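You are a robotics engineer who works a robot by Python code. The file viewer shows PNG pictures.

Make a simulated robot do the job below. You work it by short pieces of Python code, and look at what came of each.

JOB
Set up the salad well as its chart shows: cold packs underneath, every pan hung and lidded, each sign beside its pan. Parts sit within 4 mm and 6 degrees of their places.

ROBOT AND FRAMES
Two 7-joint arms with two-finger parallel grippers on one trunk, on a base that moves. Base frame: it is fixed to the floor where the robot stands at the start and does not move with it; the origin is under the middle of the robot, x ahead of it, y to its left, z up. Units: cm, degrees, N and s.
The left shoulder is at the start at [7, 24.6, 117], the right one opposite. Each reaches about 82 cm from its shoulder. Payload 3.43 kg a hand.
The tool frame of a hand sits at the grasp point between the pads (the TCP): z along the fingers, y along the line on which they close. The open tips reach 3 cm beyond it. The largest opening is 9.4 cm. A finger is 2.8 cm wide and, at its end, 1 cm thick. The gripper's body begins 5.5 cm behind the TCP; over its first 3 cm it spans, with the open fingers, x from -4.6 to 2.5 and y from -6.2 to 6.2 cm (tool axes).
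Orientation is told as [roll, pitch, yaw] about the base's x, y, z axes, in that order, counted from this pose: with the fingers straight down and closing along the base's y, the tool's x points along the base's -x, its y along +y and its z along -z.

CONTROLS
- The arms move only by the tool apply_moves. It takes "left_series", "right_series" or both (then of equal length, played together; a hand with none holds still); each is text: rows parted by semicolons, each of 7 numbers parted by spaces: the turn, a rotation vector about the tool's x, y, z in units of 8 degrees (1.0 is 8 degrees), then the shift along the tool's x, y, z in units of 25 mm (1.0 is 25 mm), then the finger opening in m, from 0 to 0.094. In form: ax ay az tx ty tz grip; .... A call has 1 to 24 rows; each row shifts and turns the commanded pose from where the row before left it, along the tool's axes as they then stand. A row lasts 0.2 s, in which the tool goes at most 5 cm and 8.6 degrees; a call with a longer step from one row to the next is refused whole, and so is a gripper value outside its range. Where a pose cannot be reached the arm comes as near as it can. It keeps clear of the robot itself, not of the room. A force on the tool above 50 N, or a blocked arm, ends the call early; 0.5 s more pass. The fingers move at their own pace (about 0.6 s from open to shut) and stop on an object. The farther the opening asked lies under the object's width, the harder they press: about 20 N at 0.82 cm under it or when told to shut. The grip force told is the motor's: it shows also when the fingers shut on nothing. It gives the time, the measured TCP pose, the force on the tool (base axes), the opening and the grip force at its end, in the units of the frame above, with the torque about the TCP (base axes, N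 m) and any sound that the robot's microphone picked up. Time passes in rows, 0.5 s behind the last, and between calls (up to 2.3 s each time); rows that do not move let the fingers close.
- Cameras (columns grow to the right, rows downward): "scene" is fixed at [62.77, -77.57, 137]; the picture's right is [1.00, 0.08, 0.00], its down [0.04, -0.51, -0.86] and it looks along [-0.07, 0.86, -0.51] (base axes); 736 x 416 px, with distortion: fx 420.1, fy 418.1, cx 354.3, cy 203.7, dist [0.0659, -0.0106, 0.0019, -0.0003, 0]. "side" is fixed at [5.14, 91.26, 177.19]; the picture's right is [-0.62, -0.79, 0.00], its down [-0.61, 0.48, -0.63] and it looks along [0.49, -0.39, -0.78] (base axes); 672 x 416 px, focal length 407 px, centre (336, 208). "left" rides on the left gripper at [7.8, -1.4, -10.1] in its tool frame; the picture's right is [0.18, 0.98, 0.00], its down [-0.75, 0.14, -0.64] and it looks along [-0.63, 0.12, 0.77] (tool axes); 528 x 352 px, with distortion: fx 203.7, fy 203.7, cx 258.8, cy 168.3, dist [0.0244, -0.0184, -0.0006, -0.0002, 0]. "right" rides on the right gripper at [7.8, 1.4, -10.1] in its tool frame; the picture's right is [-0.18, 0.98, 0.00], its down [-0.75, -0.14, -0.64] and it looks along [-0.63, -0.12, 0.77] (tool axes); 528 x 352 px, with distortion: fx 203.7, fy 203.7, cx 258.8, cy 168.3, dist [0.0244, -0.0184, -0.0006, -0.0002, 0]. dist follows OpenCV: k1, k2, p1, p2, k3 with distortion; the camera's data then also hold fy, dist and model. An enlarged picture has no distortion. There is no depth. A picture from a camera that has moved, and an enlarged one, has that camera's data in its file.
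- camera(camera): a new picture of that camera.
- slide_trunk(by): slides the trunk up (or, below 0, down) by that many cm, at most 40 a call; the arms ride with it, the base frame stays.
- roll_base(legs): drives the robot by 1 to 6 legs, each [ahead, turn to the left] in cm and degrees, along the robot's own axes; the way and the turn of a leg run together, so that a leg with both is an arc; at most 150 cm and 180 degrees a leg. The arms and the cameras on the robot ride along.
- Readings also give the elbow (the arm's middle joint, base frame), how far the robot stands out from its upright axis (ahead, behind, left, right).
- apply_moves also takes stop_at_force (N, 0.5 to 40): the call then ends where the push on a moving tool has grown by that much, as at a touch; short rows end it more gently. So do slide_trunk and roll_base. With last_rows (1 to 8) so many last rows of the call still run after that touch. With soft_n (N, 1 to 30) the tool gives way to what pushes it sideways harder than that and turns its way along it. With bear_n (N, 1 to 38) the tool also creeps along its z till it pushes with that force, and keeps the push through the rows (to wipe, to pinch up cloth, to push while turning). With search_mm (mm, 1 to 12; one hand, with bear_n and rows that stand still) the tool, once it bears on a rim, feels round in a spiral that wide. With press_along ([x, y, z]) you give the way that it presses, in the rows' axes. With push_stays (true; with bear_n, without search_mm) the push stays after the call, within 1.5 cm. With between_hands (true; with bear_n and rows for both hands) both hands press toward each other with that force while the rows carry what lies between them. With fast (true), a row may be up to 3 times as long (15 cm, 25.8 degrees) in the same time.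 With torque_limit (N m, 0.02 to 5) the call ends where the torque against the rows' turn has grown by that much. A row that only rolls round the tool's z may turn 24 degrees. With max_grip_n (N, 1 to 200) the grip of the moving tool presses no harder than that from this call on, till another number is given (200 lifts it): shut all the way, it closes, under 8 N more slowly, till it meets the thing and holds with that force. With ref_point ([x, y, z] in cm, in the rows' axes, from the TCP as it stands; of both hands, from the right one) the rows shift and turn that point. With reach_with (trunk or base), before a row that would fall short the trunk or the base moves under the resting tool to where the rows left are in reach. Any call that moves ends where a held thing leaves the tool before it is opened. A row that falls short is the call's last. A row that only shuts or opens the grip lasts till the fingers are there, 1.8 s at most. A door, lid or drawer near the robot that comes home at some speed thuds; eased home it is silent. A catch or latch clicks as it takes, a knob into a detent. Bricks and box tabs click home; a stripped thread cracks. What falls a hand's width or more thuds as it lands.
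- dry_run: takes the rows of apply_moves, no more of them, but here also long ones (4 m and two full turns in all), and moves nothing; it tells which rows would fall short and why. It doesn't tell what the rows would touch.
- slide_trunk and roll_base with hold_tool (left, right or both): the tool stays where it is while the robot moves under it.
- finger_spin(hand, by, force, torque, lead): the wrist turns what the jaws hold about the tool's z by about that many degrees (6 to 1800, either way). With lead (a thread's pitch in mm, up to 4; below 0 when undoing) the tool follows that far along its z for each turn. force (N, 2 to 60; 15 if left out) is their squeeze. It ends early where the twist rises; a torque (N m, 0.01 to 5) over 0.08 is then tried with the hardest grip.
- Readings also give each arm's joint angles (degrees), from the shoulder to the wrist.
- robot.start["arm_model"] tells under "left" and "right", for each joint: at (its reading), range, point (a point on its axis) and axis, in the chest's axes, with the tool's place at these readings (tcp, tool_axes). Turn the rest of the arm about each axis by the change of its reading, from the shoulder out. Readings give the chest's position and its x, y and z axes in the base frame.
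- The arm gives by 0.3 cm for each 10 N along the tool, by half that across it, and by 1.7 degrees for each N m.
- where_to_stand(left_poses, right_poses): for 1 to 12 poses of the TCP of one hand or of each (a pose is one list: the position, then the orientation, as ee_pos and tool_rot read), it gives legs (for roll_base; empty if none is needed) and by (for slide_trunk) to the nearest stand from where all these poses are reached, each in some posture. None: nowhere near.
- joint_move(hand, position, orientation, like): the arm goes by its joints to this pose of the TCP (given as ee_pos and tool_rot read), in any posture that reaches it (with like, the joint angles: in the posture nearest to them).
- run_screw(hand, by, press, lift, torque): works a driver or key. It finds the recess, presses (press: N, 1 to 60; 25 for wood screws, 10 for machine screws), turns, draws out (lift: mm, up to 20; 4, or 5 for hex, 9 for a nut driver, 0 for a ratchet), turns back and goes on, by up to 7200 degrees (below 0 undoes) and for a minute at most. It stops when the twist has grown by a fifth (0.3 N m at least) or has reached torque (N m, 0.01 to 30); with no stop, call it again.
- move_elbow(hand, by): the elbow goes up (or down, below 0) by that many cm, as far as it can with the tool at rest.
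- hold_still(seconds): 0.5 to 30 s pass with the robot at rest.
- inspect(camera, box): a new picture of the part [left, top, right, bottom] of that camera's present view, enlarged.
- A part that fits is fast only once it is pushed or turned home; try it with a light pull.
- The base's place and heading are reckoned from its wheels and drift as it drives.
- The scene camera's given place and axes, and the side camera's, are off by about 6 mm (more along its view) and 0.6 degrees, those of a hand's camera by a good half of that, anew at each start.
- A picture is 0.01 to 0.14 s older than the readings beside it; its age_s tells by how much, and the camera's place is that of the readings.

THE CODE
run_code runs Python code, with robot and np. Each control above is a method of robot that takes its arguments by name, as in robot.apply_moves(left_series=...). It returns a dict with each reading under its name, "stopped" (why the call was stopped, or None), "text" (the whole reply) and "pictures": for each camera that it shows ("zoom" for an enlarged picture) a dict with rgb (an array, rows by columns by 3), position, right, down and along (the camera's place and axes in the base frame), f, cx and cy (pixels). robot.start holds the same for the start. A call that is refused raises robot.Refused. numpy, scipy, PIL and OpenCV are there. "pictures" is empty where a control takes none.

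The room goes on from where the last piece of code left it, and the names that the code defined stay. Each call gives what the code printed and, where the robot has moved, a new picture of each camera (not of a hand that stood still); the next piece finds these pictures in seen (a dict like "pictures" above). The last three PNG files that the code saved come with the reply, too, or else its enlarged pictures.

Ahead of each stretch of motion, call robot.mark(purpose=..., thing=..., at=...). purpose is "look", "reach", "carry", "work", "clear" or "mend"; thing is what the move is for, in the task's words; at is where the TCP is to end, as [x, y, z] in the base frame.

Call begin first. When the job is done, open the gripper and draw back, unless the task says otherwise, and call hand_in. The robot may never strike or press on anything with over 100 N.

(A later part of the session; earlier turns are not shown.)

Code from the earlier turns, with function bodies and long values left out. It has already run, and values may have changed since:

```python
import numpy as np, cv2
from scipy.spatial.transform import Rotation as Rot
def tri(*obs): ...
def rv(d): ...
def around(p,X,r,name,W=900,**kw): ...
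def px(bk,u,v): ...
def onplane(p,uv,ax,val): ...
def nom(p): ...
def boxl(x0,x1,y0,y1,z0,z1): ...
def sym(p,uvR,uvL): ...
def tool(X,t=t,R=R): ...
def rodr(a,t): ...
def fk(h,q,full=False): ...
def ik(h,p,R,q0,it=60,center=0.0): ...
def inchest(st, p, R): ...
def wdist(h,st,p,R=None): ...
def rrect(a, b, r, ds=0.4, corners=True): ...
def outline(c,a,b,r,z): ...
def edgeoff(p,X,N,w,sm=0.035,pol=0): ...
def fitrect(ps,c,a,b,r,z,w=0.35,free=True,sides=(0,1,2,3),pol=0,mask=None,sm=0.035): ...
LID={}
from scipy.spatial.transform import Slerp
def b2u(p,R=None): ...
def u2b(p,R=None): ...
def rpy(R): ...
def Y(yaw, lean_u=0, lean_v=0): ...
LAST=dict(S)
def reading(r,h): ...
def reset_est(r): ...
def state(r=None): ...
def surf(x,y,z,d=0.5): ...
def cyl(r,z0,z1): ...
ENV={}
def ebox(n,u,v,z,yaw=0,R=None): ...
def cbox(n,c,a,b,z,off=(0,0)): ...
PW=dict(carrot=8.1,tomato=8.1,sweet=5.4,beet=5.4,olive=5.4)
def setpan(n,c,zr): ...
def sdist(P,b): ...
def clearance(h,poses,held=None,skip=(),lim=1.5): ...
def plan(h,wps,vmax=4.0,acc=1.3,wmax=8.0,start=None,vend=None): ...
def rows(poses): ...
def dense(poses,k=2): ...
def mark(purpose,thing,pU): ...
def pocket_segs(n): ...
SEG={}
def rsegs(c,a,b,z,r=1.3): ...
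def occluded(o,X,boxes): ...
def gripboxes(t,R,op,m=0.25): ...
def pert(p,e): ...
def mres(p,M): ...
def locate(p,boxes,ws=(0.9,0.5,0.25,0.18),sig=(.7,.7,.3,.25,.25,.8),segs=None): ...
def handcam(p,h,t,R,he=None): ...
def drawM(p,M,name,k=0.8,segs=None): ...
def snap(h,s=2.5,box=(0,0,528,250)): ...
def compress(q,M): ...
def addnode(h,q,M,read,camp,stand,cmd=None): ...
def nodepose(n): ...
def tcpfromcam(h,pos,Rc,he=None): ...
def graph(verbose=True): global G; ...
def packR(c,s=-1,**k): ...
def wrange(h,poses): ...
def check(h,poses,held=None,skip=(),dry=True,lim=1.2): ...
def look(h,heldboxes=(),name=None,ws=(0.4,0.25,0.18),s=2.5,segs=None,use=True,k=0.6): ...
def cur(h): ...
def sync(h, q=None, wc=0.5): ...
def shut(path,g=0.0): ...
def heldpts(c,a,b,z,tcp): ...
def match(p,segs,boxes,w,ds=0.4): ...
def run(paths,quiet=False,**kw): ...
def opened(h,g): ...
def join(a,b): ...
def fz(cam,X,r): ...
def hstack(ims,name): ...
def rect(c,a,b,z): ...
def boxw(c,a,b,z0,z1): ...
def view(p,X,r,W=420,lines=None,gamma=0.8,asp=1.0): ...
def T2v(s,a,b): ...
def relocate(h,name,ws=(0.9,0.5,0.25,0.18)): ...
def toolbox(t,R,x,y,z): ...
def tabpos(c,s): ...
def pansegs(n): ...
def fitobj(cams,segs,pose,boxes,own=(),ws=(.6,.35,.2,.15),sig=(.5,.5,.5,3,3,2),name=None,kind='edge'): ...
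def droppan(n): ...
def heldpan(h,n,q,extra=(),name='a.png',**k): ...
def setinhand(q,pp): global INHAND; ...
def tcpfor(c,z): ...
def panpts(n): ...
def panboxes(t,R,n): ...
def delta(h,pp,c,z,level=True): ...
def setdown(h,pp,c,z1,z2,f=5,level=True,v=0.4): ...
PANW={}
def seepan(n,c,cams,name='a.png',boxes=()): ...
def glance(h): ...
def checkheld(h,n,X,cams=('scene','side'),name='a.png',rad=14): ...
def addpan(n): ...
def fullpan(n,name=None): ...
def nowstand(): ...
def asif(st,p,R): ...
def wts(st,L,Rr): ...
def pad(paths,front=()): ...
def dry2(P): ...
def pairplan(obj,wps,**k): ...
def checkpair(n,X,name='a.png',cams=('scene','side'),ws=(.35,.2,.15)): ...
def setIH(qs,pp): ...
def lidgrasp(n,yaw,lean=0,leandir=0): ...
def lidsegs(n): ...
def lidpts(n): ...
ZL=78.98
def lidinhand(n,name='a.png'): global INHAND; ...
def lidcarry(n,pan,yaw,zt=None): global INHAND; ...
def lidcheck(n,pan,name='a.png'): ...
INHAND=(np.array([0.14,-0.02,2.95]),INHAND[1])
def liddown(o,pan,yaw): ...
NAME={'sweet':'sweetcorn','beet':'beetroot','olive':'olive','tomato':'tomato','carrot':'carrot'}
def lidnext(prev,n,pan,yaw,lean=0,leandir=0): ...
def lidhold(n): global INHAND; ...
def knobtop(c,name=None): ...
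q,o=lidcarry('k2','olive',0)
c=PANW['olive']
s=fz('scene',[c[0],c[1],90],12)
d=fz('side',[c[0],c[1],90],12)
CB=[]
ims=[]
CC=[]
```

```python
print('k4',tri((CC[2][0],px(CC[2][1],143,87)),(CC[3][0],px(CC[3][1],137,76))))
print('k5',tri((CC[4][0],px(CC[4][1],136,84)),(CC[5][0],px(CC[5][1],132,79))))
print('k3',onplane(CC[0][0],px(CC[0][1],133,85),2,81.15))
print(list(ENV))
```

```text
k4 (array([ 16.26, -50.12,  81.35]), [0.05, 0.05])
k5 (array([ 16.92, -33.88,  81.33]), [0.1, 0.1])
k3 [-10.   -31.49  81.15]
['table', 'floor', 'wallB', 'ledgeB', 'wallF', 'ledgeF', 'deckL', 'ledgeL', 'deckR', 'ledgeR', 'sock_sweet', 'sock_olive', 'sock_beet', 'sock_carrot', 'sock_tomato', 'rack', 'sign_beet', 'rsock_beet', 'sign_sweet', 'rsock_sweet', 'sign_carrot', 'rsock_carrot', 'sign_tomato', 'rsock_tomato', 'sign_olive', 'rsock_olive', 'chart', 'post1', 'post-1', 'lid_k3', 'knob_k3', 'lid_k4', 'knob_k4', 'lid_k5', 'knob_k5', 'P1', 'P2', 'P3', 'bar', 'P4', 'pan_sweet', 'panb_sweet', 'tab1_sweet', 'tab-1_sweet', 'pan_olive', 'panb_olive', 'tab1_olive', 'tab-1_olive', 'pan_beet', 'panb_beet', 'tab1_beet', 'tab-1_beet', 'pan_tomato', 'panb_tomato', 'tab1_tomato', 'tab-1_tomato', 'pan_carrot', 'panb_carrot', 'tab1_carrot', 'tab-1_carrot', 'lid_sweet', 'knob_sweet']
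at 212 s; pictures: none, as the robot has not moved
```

```python
def lidgrasp(n,yaw,lean=0,leandir=0):
    ax=np.array([-np.sin(np.radians(leandir)),np.cos(np.radians(leandir)),0]); R=rv(ax*lean)@Y(yaw)
    return np.array([*LID[n][:2],80.97+0.022*lean])-1.3*R[:,2],R
for n in ('k3','k4','k5'):
    a=7.35 if n in('k4','k5') else 4.67
    cbox('lid_'+n,LID[n],a,7.8,(78.05,78.95)); cbox('knob_'+n,LID[n],1.05,1.05,(78.9,81.35))
def lidenv(prev):
    c=PANW[prev]; cbox('lid_'+prev,c,PW[prev]-.7,7.8,(88.8,89.1)); cbox('knob_'+prev,c,1.05,1.05,(89.1,91.55)); SEG.pop('pan_'+prev,None)
lidenv('sweet')
def lidpath(prev,n,pan,yaw,lean=0,leandir=0):
    lidenv(prev)
    o=opened('right',4.0); t,R,_=o[0]; g,Rg=lidgrasp(n,yaw,lean,leandir)
    pr=shut(join(o,plan('right',[(t-6*R[:,2],None,4.0,3.5),(g-14.5*Rg[:,2],Rg,4.2,5),(g,None,4.2)],start=o[-1],vmax=4.6,acc=1.5,vend=0.85)))
    ok=check('right',pr); cl=clearance('right',dense(pr)[3:-3],lim=0.6); print(cl)
    return pr,g,ok and len(pr)<=25 and all(d>0.15 for _,(d,i) in cl)
def lidnext(prev,n,pan,yaw,lean=0,leandir=0):
    sync('right'); pr,g,ok=lidpath(prev,n,pan,yaw,lean,leandir); assert ok
    mark('reach','lid of the %s pan'%NAME[pan],g); r=run({'right':pr}); assert 1.7<r['right_opening']<2.4 and not r['stopped']
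lidnext('olive','k3','beet',-181)
lidhold('k3')
```

```text
right 19 rows; wrist (np.float64(27.9), np.float64(38.9)) clearance: [('fing/knob_k3', -1.05, 19.0), ('fing/knob_olive', -0.99, 0.0), ('fing/lid_olive', -0.05, 1.0), ('fing/pan_olive', 0.27, 1.0), ('fing/lid_k3', 0.32, 19.0), ('fing/panb_olive', 0.52, 1.0)]
  dry: every row is in reach
[(('fing', 'lid_olive'), (0.42, 0))]
right U [-10.   -31.83  82.23] [ -0.1  -0.3 179.1] read-cmd [ 0.05 -0.17 -0.04] [0.1 0.3 0.1] F [-0.   0.6 -0.2] T [-0.01 -0.04 -0.02] op 2.1 20.1 q [134, 129, 40, 127, 22, 118, -30] chest 112.54
 fitobj n [56] inl [1.0] centre [ -9.94 -31.83  78.74] rpy [ 0.04  0.01 88.96]
 in hand [0.08 0.01 3.49] model [-10.05 -31.66  88.94]
at 217 s; pictures: scene, right, side, 704_zoom.png, 705_zoom.png, 706_zoom.png
```

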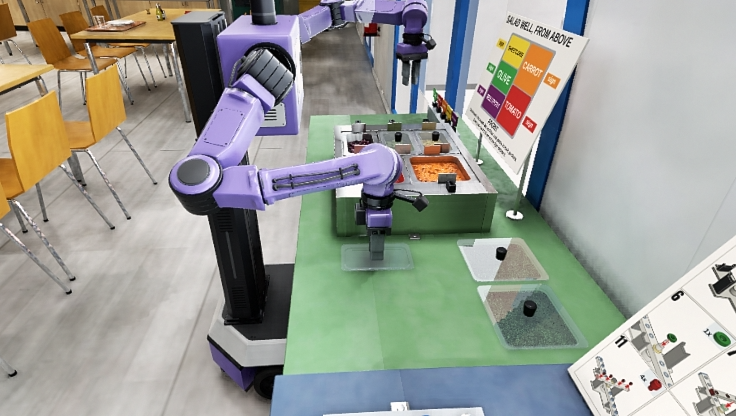

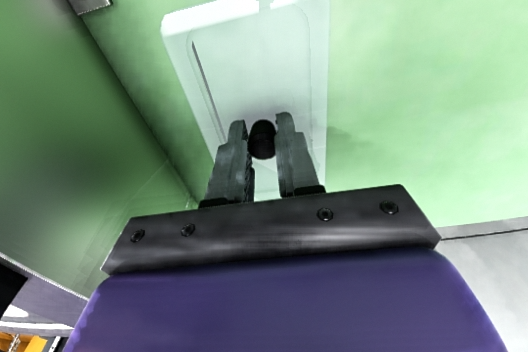

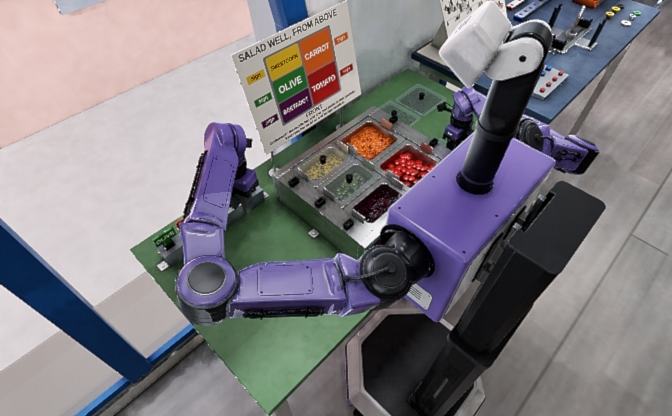

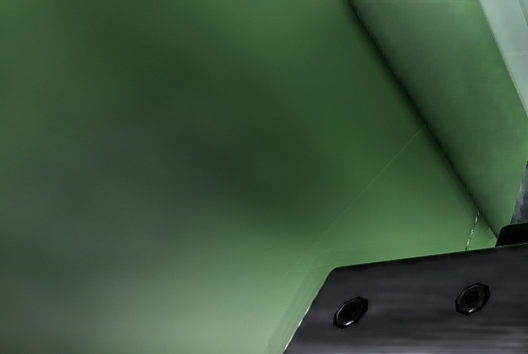

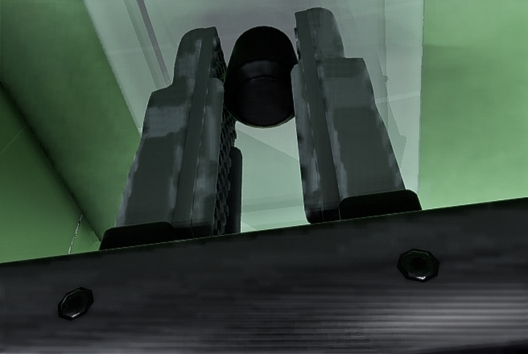

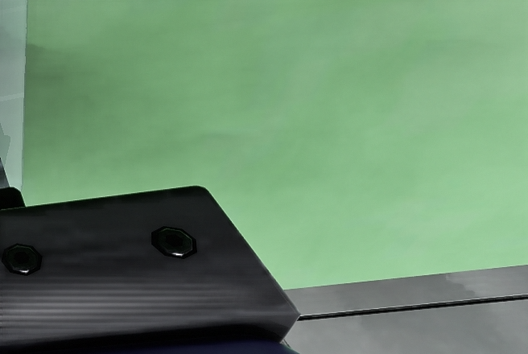

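```python
print(INHAND[0]); q,o=lidcarry('k3','beet',180)
```

```text
[0.08 0.01 3.27]
right 20 rows; wrist (np.float64(23.5), np.float64(33.2)) clearance: [('held/table', -0.03, 0.0), ('held/tab1_beet', 0.63, 20.0), ('held/tab-1_beet', 0.63, 20.0)]
  dry: right hand would fall short: row 9, 10 (row 9: joint 4 at its end (1 is at the shoulder); short by 1.6 cm and 4.0 degrees; another posture of the arm reaches the last pose; with reach_with the robot looks for a place from which the rows are in reach)
Traceback (most recent call last):
  File "code103", line 1, in <module>
    print(INHAND[0]); q,o=lidcarry('k3','beet',180)
                          ~~~~~~~~^^^^^^^^^^^^^^^^^
  File "code93", line 9, in lidcarry
    assert ok and len(pb)<=25 and all(d>0.3 for _,(d,i) in cl),cl
           ^^^^^^^^^^^^^^^^^^^^^^^^^^^^^^^^^^^^^^^^^^^^^^^^^^^
AssertionError: [(('held', 'tab1_beet'), (0.63, 36)), (('held', 'tab-1_beet'), (0.63, 36))]
at 217 s; pictures: scene, side
```

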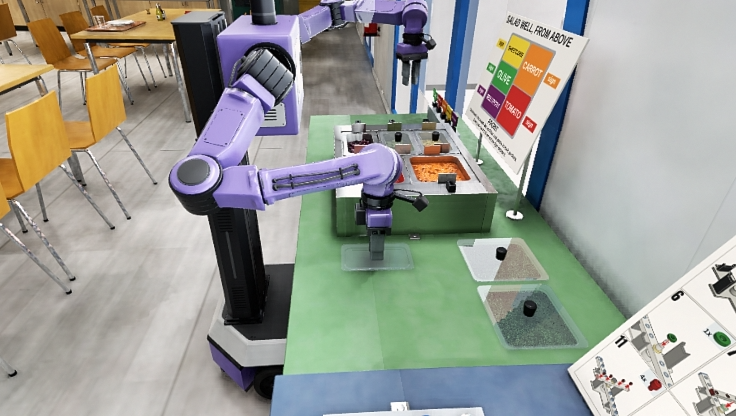

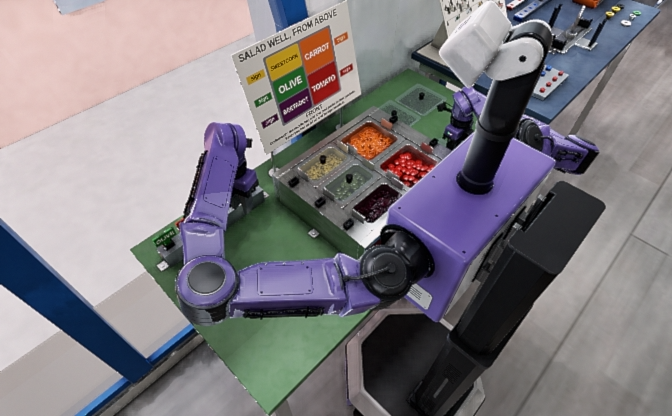

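```python
def lidcarry(n,pan,yaw,via=None,go=True):
    t,R,_=cur('right'); c=PANW[pan]; tg,Rg=tcpfor((c[0],c[1],c[2]+yaw),92.15)
    zc=tg[2]+4.2; w=[([t[0],t[1]+0.5,zc],R,None,5)]
    if via is not None:
        Rm=Slerp([0,1],Rot.from_matrix([R,Rg]))(0.5).as_matrix(); w.append(([*via,zc],Rm,None,14))
    pb=plan('right',w+[([*tg[:2],zc],Rg,None,3.5),(tg,None,None)],vmax=4.5,acc=1.3,vend=0.8,wmax=8.2)
    ok=check('right',pb,lidpts(n)); cl=clearance('right',dense(pb)[4:],lidpts(n),skip=('table',),lim=1)
    assert ok and len(pb)<=25 and all(d>0.3 for _,(d,i) in cl),cl
    if not go: return pb
    mark('carry','lid of the %s pan'%NAME[pan],tg-[0,0,3.1])
    r=run({'right':pb}); return lidcheck(n,pan)
q,o=lidcarry('k3','beet',180,via=(-5.2,-11))
```

```text
right 20 rows; wrist (np.float64(27.4), np.float64(33.2)) clearance: [('held/table', -0.03, 0.0), ('held/tab1_beet', 0.63, 20.0), ('held/tab-1_beet', 0.63, 20.0)]
  dry: every row is in reach
right U [-10.76   9.08  95.42] [ -0.2  -0.1 -90.2] read-cmd [0.16 0.09 0.  ] [ 0.2  0.1 -0.2] F [-0.7 -0.6 -0.6] T [-0.   -0.01 -0.02] op 2.1 20.2 q [121, 30, 70, 134, 84, 83, -17] chest 112.54
 locate: n 125 inl 0.72 shift [ 0.13 -0.07  0.22  0.21  0.26 -0.08]
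 TCP by camera [-10.68   9.05  95.61] [ -0.46   0.11 -90.28] | read [-10.76   9.08  95.42] | camread [ 9.2  26.12 91.24] | cmd [-10.92   8.99  95.42] [ -0.11  -0.26 -89.95]
 lid by hand pose [-10.69   9.13  92.34] [ -0.37  -0.35 179.57] pan [-10.91   9.05  -0.1 ]
at 221 s; pictures: scene, right, side, a.png
```

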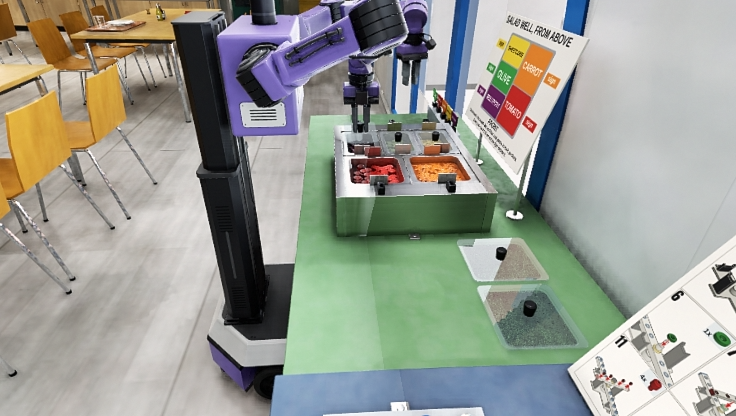

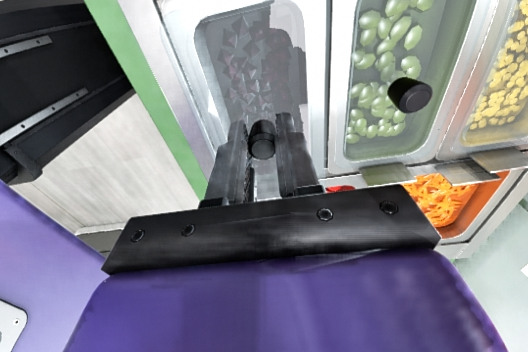

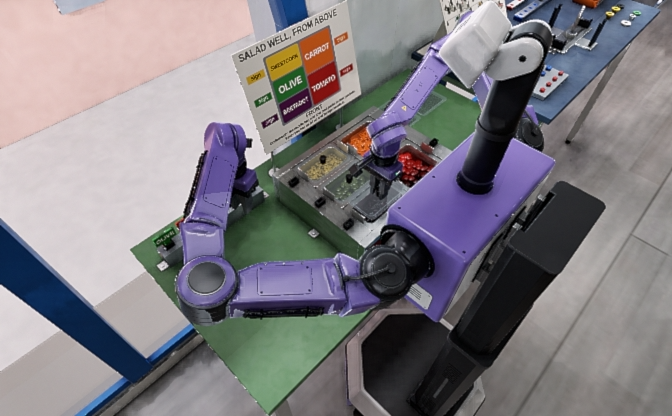

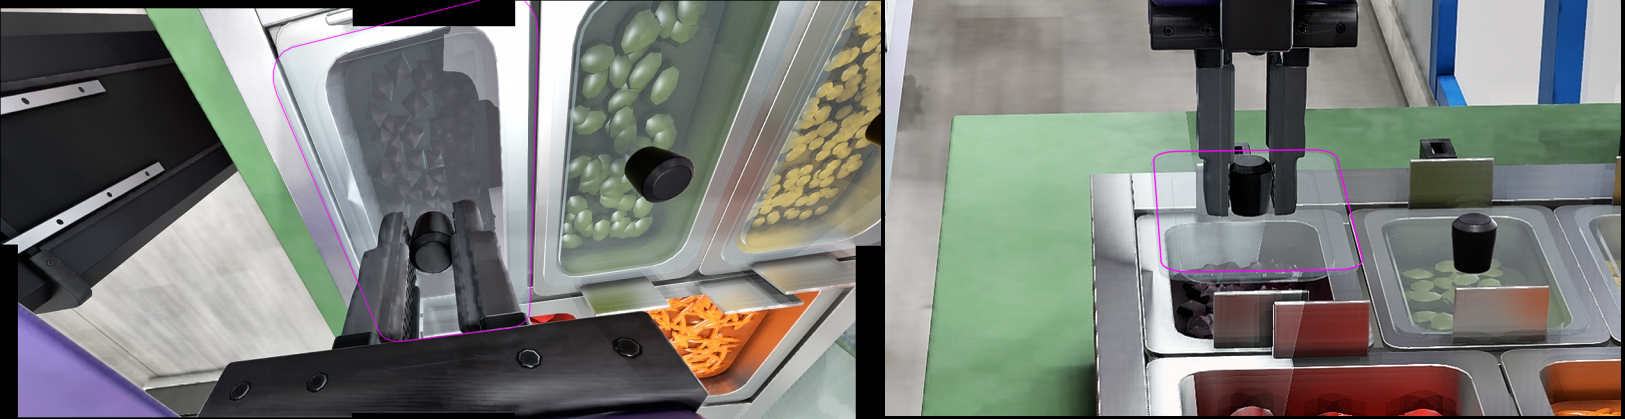

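```python
L=[outline(np.zeros(3),4.67,7.8,1.2,0)@o[1].T+o[0]]
s=fz('scene',o[0],8); d=fz('side',o[0],10)
hstack([view(s,o[0],7,W=520,gamma=0.8)[0],view(s,o[0],7,W=520,gamma=0.8,lines=L)[0],view(d,o[0],9.5,W=520,gamma=0.7,lines=L)[0]],'a.png')
```

```text
at 221 s; pictures: a.png
```

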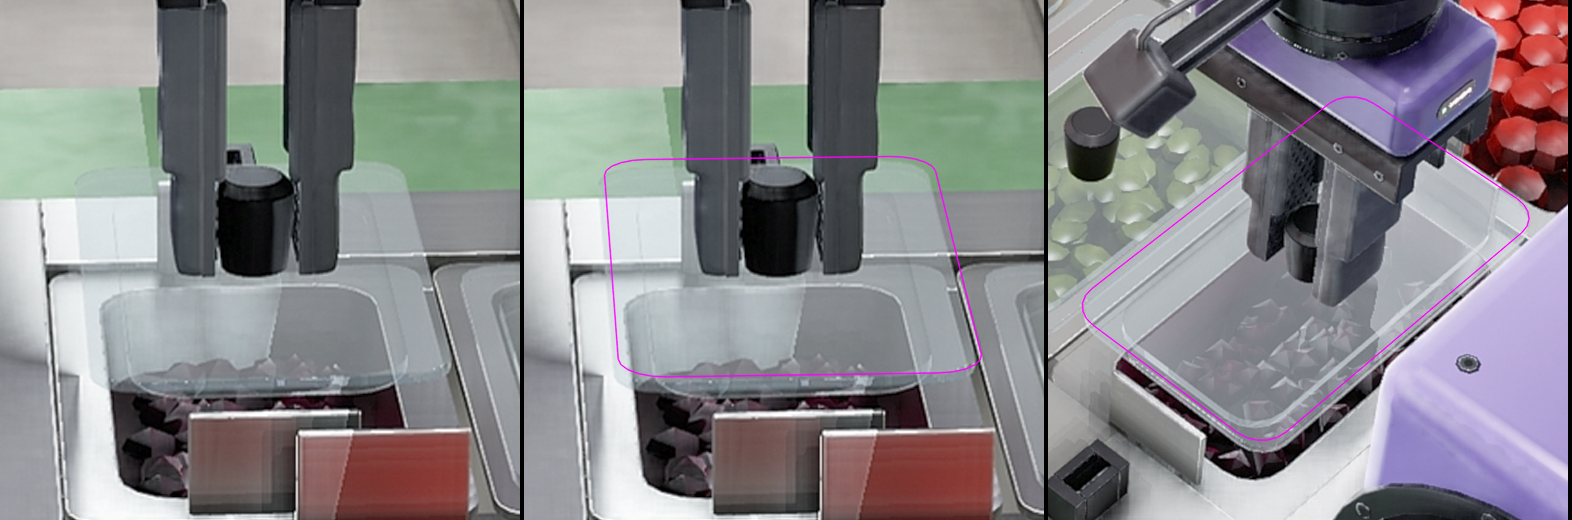

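```python
o=(np.array([-10.82,9.1,92.15]),o[1])
z=liddown(o,'beet',180)
c=PANW['beet']
s=fz('scene',[c[0],c[1],90],9); d=fz('side',[c[0],c[1],90],11)
hstack([view(s,[c[0],c[1],89.5],8,W=560,gamma=0.8)[0],view(d,[c[0],c[1],89],10,W=560,gamma=0.7)[0]],'a.png')
```

```text
right U [-10.9    8.89  92.29] [ -0.2   0.  -89.7] read-cmd [ 0.13 -0.03  0.  ] [ 0.3  0.1 -0.1] F [ 0.3 -0.7  0.5] T [0.02 0.05 0.01] op 2.1 19.5 q [118, 29, 66, 135, 79, 79, -14] chest 112.54
  | stopped in row 10 (right hand): the force on the tool changed by as much as was asked; the commanded pose now lies on the row's line, as far along as the tool got
 went down 3.13 -> object z 89.02
 flange z by reading 89.02
at 223 s; pictures: scene, right, side, a.png
```

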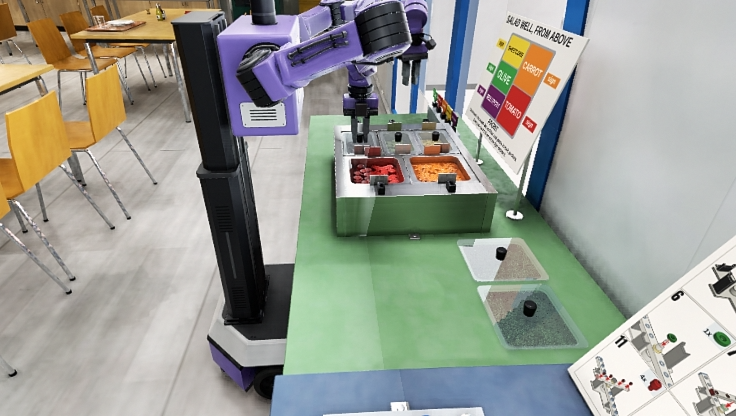

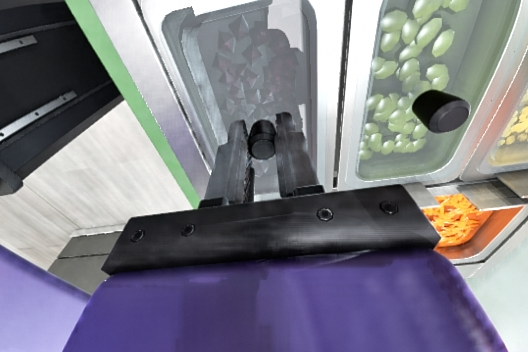

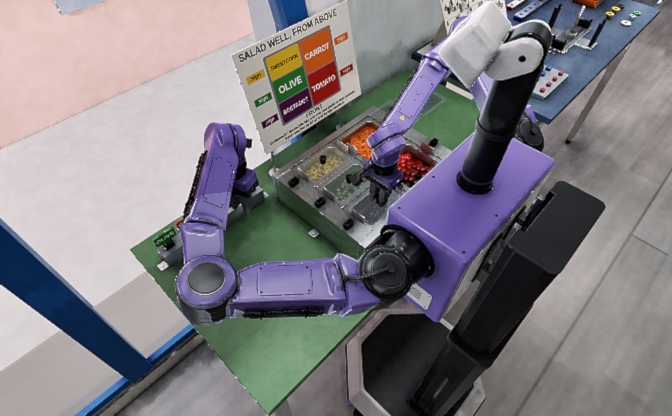

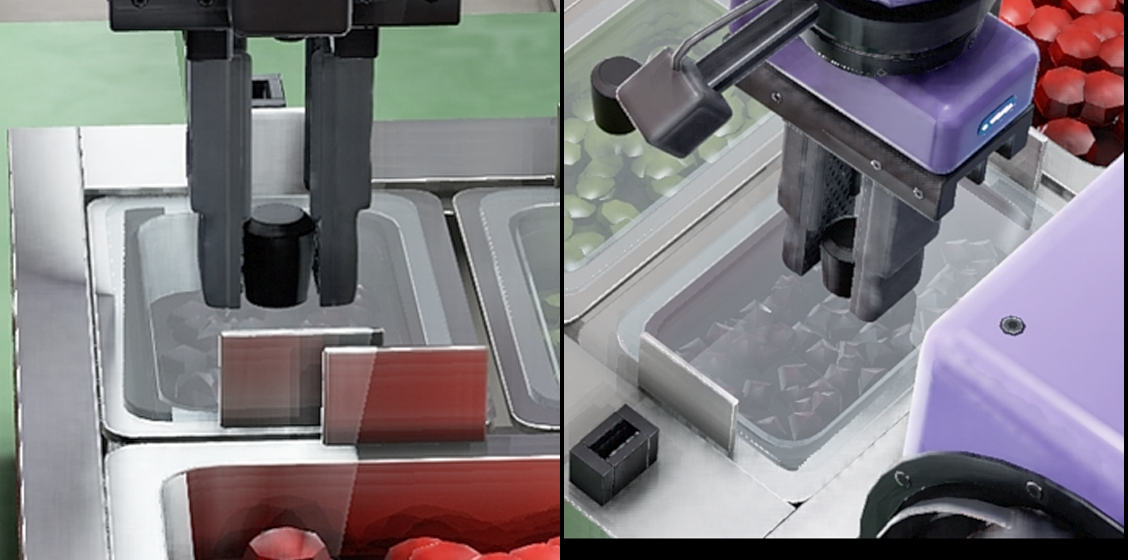

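```python
LID['k5'][:2]=[16.91,-33.9]; LID['k4'][:2]=[16.24,-50.12]
lidnext('beet','k5','tomato',-90.3,12,90)
lidhold('k5'); print(INHAND[0])
q=glance('right'); t,R=b2u(*reading(LAST,'right')); o=(t+R@INHAND[0],R@INHAND[1]); print(o[0],Rot.from_matrix(o[1]).as_euler('xyz',degrees=True))
L=[outline(np.zeros(3),7.35,7.8,1.2,0)@o[1].T+o[0]]
s=fz('scene',o[0],12)
hstack([view(s,o[0],11,W=520,gamma=0.8,lines=L)[0],view(q,o[0],11,W=520,gamma=0.8,lines=L)[0]],'a.png')
pb=lidcarry('k5','tomato',0,go=False)
```

```text
right 21 rows; wrist (np.float64(29.8), np.float64(54.7)) clearance: [('fing/knob_k5', -0.93, 21.0), ('fing/knob_beet', -0.91, 0.0), ('fing/lid_beet', 0.18, 1.0), ('fing/lid_k5', 0.33, 21.0), ('fing/pan_beet', 0.5, 1.0), ('fing/panb_beet', 0.75, 1.0), ('cam/wallB', 1.0, 21.0), ('cam/deckR', 1.0, 21.0)]
  dry: every row is in reach
[]
right U [ 16.88 -33.8   82.61] [  0.1 -11.9 -90.4] read-cmd [-0.03 -0.17  0.11] [ 0.1 -0.  -0.1] F [-0.4  0.6 -0.1] T [-0.   -0.01  0.01] op 2.08 20.0 q [106, 51, 43, 69, 80, 76, -96] chest 112.54
 fitobj n [90] inl [0.94] centre [ 16.87 -33.81  78.85] rpy [-0.   -0.03 90.07]
 in hand [ 0.77 -0.02  3.68] model [ 16.91 -33.9   89.74]
[ 0.73 -0.02  3.5 ]
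[ 16.87 -33.81  79.03] [-0.   -0.03 90.07]
right 20 rows; wrist (np.float64(29.0), np.float64(54.7)) clearance: [('held/table', -0.04, 0.0), ('held/tab1_tomato', 0.63, 20.0), ('held/tab-1_tomato', 0.63, 20.0), ('cam/wallB', 1.03, 0.0), ('cam/deckR', 1.03, 0.0)]
  dry: every row is in reach
at 229 s; pictures: scene, right, side, a.png
```

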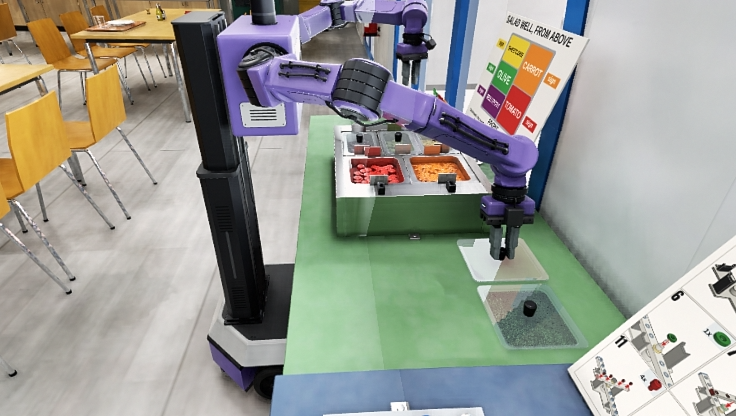

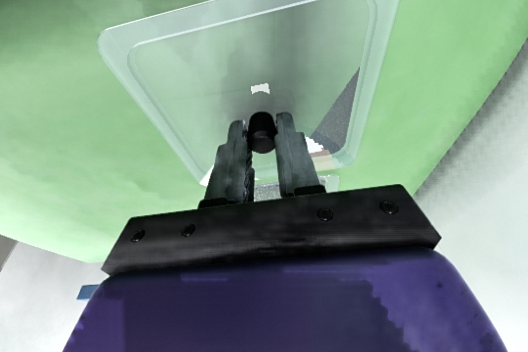

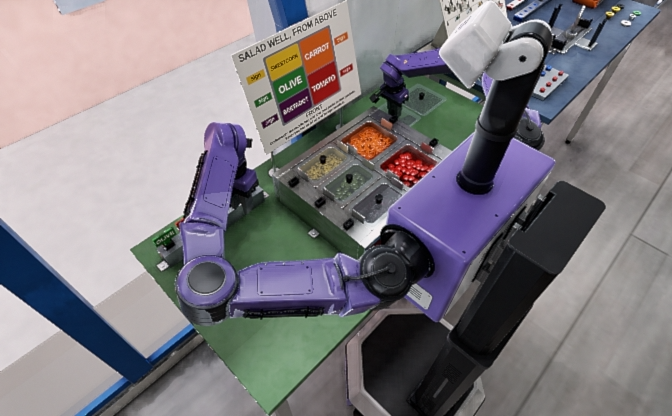

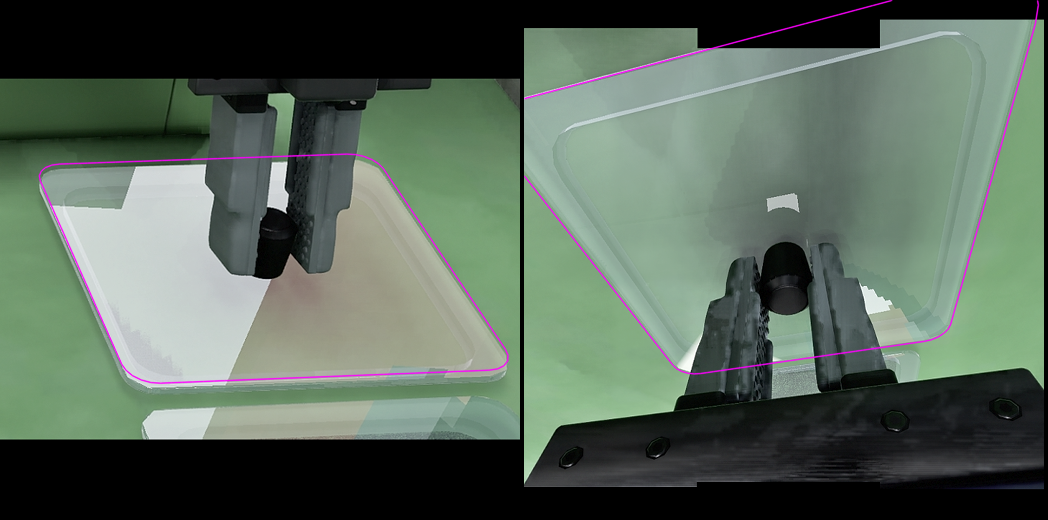

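```python
INHAND=(INHAND[0]+np.array([0,0,-0.12])@R,INHAND[1])
q,o=lidcarry('k5','tomato',0)
L=[outline(np.zeros(3),7.35,7.8,1.2,0)@o[1].T+o[0]]
s=fz('scene',o[0],11); d=fz('side',o[0],12)
hstack([view(s,o[0],10,W=520,gamma=0.8,lines=L)[0],view(d,o[0],11.5,W=520,gamma=0.7,lines=L)[0]],'b.png')
```

```text
right 20 rows; wrist (np.float64(29.0), np.float64(54.7)) clearance: [('held/table', -0.16, 0.0), ('held/tab1_tomato', 0.63, 20.0), ('held/tab-1_tomato', 0.63, 20.0), ('cam/wallB', 1.03, 0.0), ('cam/deckR', 1.03, 0.0)]
  dry: every row is in reach
right U [-8.25 -8.88 96.11] [  0.2 -12.1 179.4] read-cmd [-0.01  0.09  0.26] [-0.1  0.2 -0. ] F [-0.1 -0.3 -0.6] T [-0.04 -0.    0.02] op 2.08 20.5 q [133, 68, 50, 136, 79, 104, 29] chest 112.53
 locate: n 137 inl 0.77 shift [-0.02  0.07 -0.05  0.04 -0.1   0.05]
 TCP by camera [-8.26 -8.81 96.04] [  0.16 -12.   179.46] | read [-8.25 -8.88 96.11] | camread [ 9.2  26.12 91.24] | cmd [-8.24 -8.97 95.85] [  0.1  -11.93 179.43]
 lid by hand pose [-8.28 -8.8  92.34] [-0.06  0.07 -0.06] pan [-8.25 -8.95 -0.1 ]
at 233 s; pictures: scene, right, side, a.png, b.png
```

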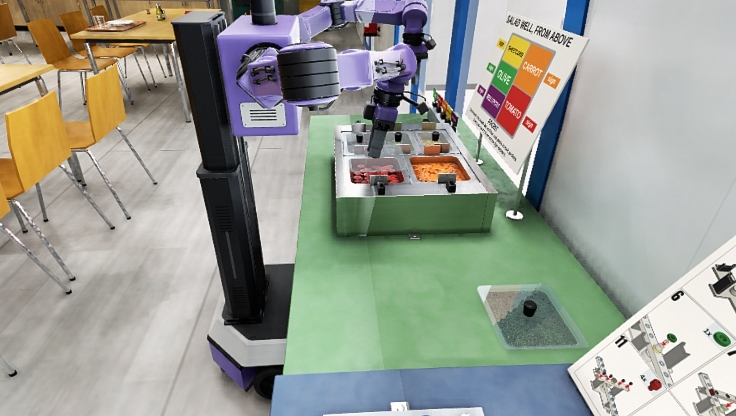

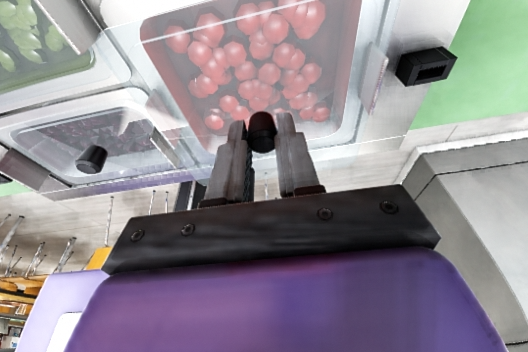

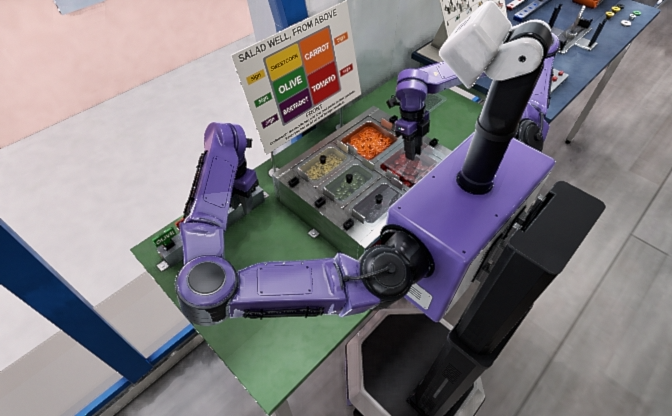

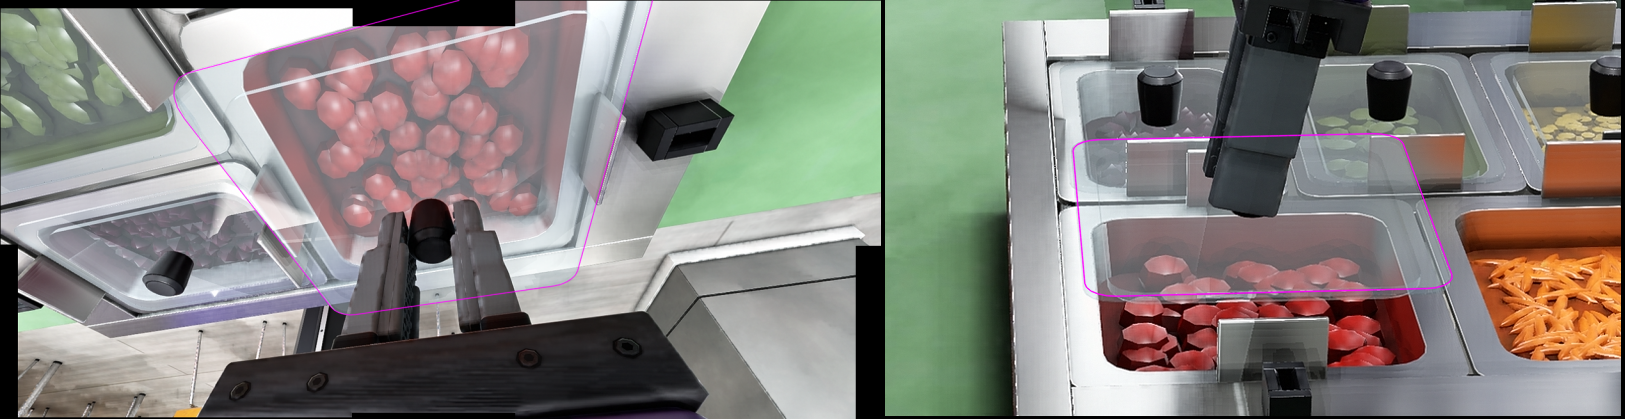

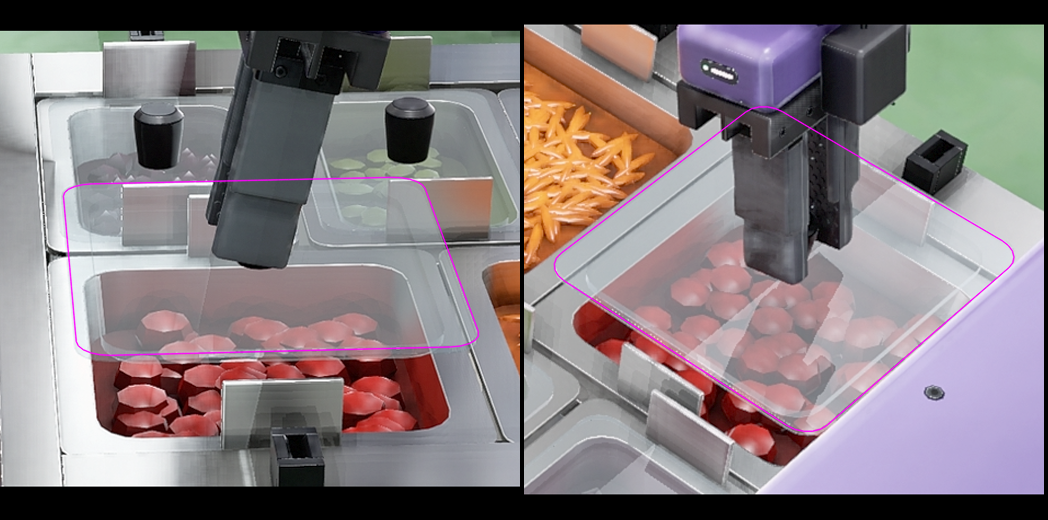

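```python
z=liddown(o,'tomato',0)
c=PANW['tomato']
s=fz('scene',[c[0],c[1],89.5],11); d=fz('side',[c[0],c[1],89],12)
hstack([view(s,[c[0],c[1],89.5],10,W=560,gamma=0.9)[0],view(d,[c[0],c[1],89],11.5,W=560,gamma=0.8)[0]],'a.png')
pr,g,ok=lidpath('tomato','k4','carrot',-219,18,141); print(ok)
```

```text
right U [-8.18 -8.98 92.79] [  0.2 -12.  179.5] read-cmd [ 0.03  0.12 -0.01] [-0.1  0.1  0.1] F [ 0.4  0.  -0.4] T [ 0.02 -0.02 -0.01] op 2.08 19.7 q [129, 68, 48, 136, 76, 98, 31] chest 112.52
  | stopped in row 10 (right hand): the force on the tool changed by as much as was asked; the commanded pose now lies on the row's line, as far along as the tool got
 went down 3.05 -> object z 89.31
 flange z by reading 89.09
right 20 rows; wrist (np.float64(29.0), np.float64(58.1)) clearance: [('fing/knob_k4', -1.03, 20.0), ('fing/knob_tomato', -0.9, 0.0), ('fing/lid_k4', 0.37, 20.0), ('fing/lid_tomato', 0.47, 1.0), ('fing/pan_tomato', 0.79, 1.0), ('fing/panb_tomato', 1.04, 1.0)]
  dry: every row is in reach
[]
True
at 235 s; pictures: scene, right, side, a.png
```

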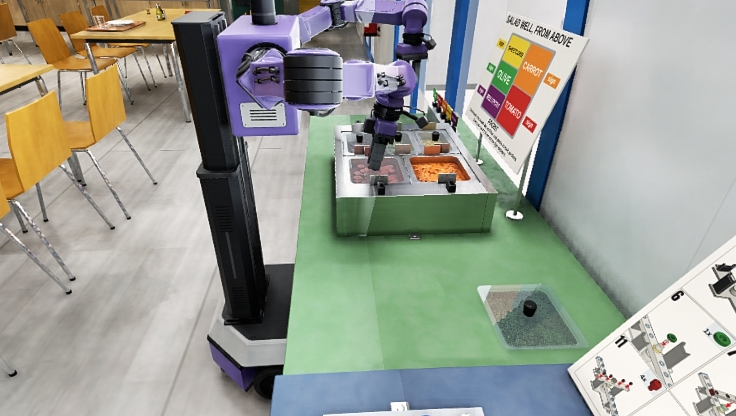

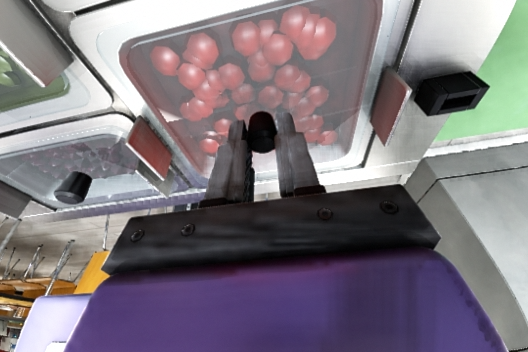

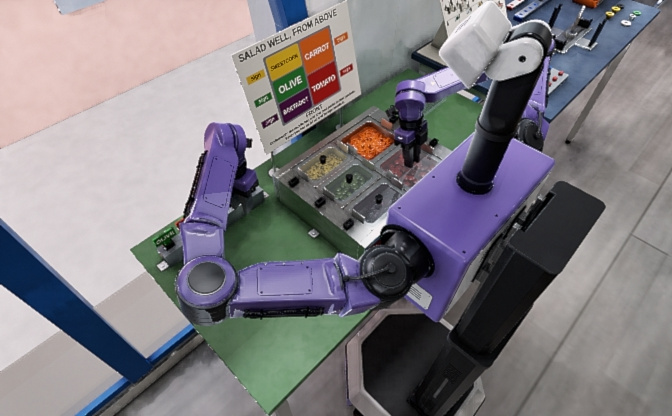

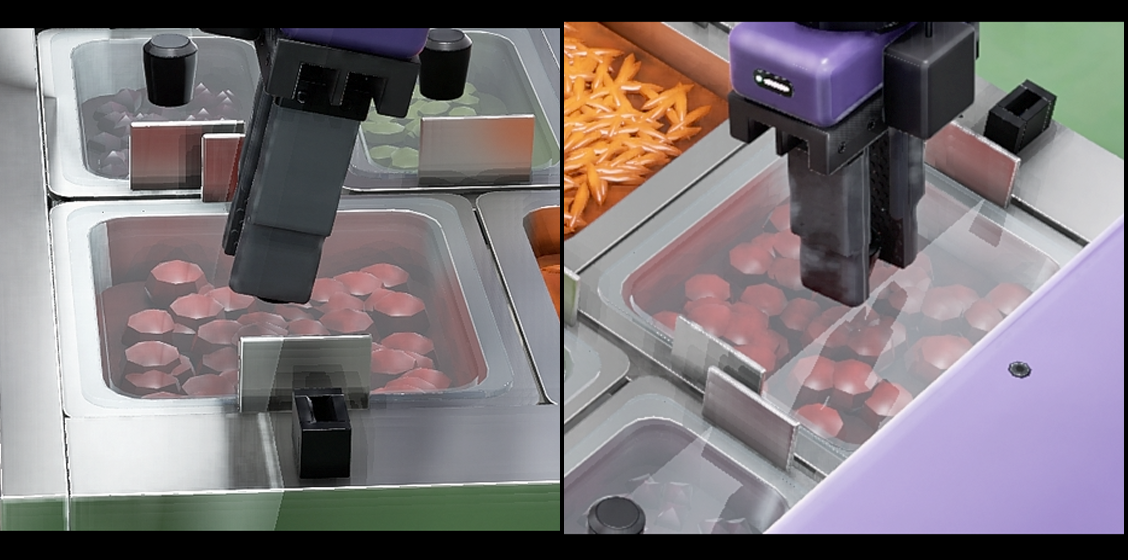

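```python
lidnext('tomato','k4','carrot',-219,18,141)
lidhold('k4'); print(INHAND[0])
q=glance('right'); t,R=b2u(*reading(LAST,'right')); o=(t+R@INHAND[0],R@INHAND[1]); print(o[0],Rot.from_matrix(o[1]).as_euler('xyz',degrees=True))
L=[outline(np.zeros(3),7.35,7.8,1.2,0)@o[1].T+o[0]]
s=fz('scene',o[0],14)
hstack([view(s,o[0],12,W=520,gamma=0.8,lines=L)[0],view(q,o[0],13,W=520,gamma=0.8,lines=L)[0]],'a.png')
pb=lidcarry('k4','carrot',0,go=False)
```

```text
right 20 rows; wrist (np.float64(29.0), np.float64(58.1)) clearance: [('fing/knob_k4', -1.03, 20.0), ('fing/knob_tomato', -0.94, 0.0), ('fing/lid_k4', 0.37, 20.0), ('fing/lid_tomato', 0.47, 1.0), ('fing/pan_tomato', 0.79, 1.0), ('fing/panb_tomato', 1.04, 1.0)]
  dry: every row is in reach
[]
right U [ 15.99 -49.84  82.65] [  0.2  18.  141. ] read-cmd [0.06 0.03 0.05] [-0.1  0.1 -0.1] F [-0.1 -0.4 -0.6] T [0.05 0.   0.02] op 2.1 20.0 q [101, 63, 45, 55, 91, 58, 14] chest 112.53
 fitobj n [70] inl [1.0] centre [ 16.24 -50.04  78.98] rpy [0.01 0.01 0.23]
 in hand [-0.83 -0.01  3.59] model [ 16.24 -50.12   0.35]
[-0.82 -0.01  3.57]
[ 16.24 -50.04  79.  ] [0.01 0.01 0.23]
right 18 rows; wrist (np.float64(37.0), np.float64(58.1)) clearance: [('held/table', -0.04, 0.0), ('held/tab1_carrot', 0.63, 18.0), ('held/tab-1_carrot', 0.63, 18.0)]
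  dry: every row is in reach
at 240 s; pictures: scene, right, side, a.png
```

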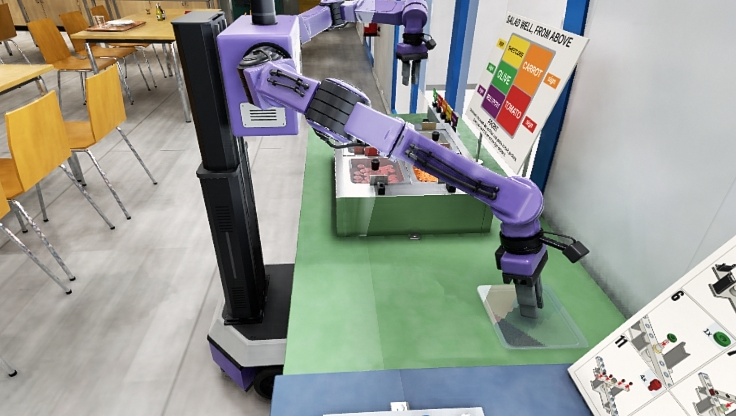

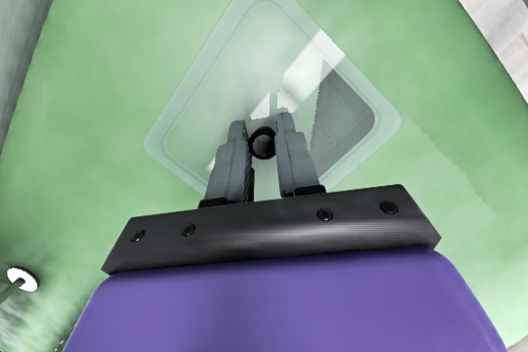

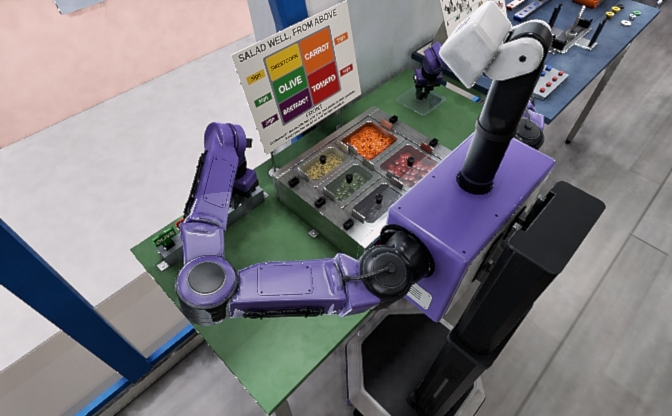

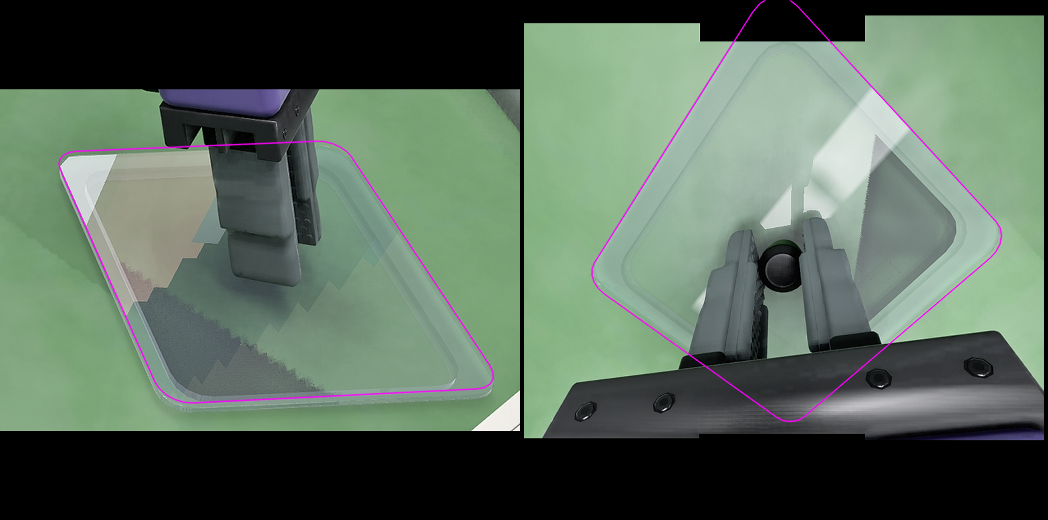

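```python
INHAND=(INHAND[0]+np.array([0,0,-0.08])@R,INHAND[1])
q,o=lidcarry('k4','carrot',0)
L=[outline(np.zeros(3),7.35,7.8,1.2,0)@o[1].T+o[0]]
s=fz('scene',o[0],12); d=fz('side',o[0],12)
hstack([view(s,o[0],11,W=520,gamma=0.8,lines=L)[0],view(d,o[0],11.5,W=520,gamma=0.7,lines=L)[0]],'b.png')
```

```text
right 18 rows; wrist (np.float64(37.0), np.float64(58.1)) clearance: [('held/table', -0.12, 0.0), ('held/tab1_carrot', 0.63, 18.0), ('held/tab-1_carrot', 0.63, 18.0)]
  dry: every row is in reach
right U [ 7.89 -8.69 95.83] [  0.2  18.  141.1] read-cmd [ 0.03  0.02 -0.05] [0.  0.  0.3] F [ 0.4 -0.5 -1.5] T [-0.07  0.03  0.  ] op 2.1 19.9 q [128, 50, 51, 119, 62, 90, 77] chest 112.54
 locate: n 206 inl 0.97 shift [-0.15  0.02  0.01 -0.07 -0.05  0.08]
 TCP by camera [ 7.75 -8.69 95.83] [  0.23  18.08 141.19] | read [ 7.89 -8.69 95.83] | camread [ 9.2  26.12 91.24] | cmd [ 7.86 -8.72 95.88] [  0.2   18.02 140.77]
 lid by hand pose [ 8.  -8.9 92.1] [-0.06 -0.04  0.41] pan [ 8.11 -8.92  0.  ]
at 244 s; pictures: scene, right, side, a.png, b.png
```

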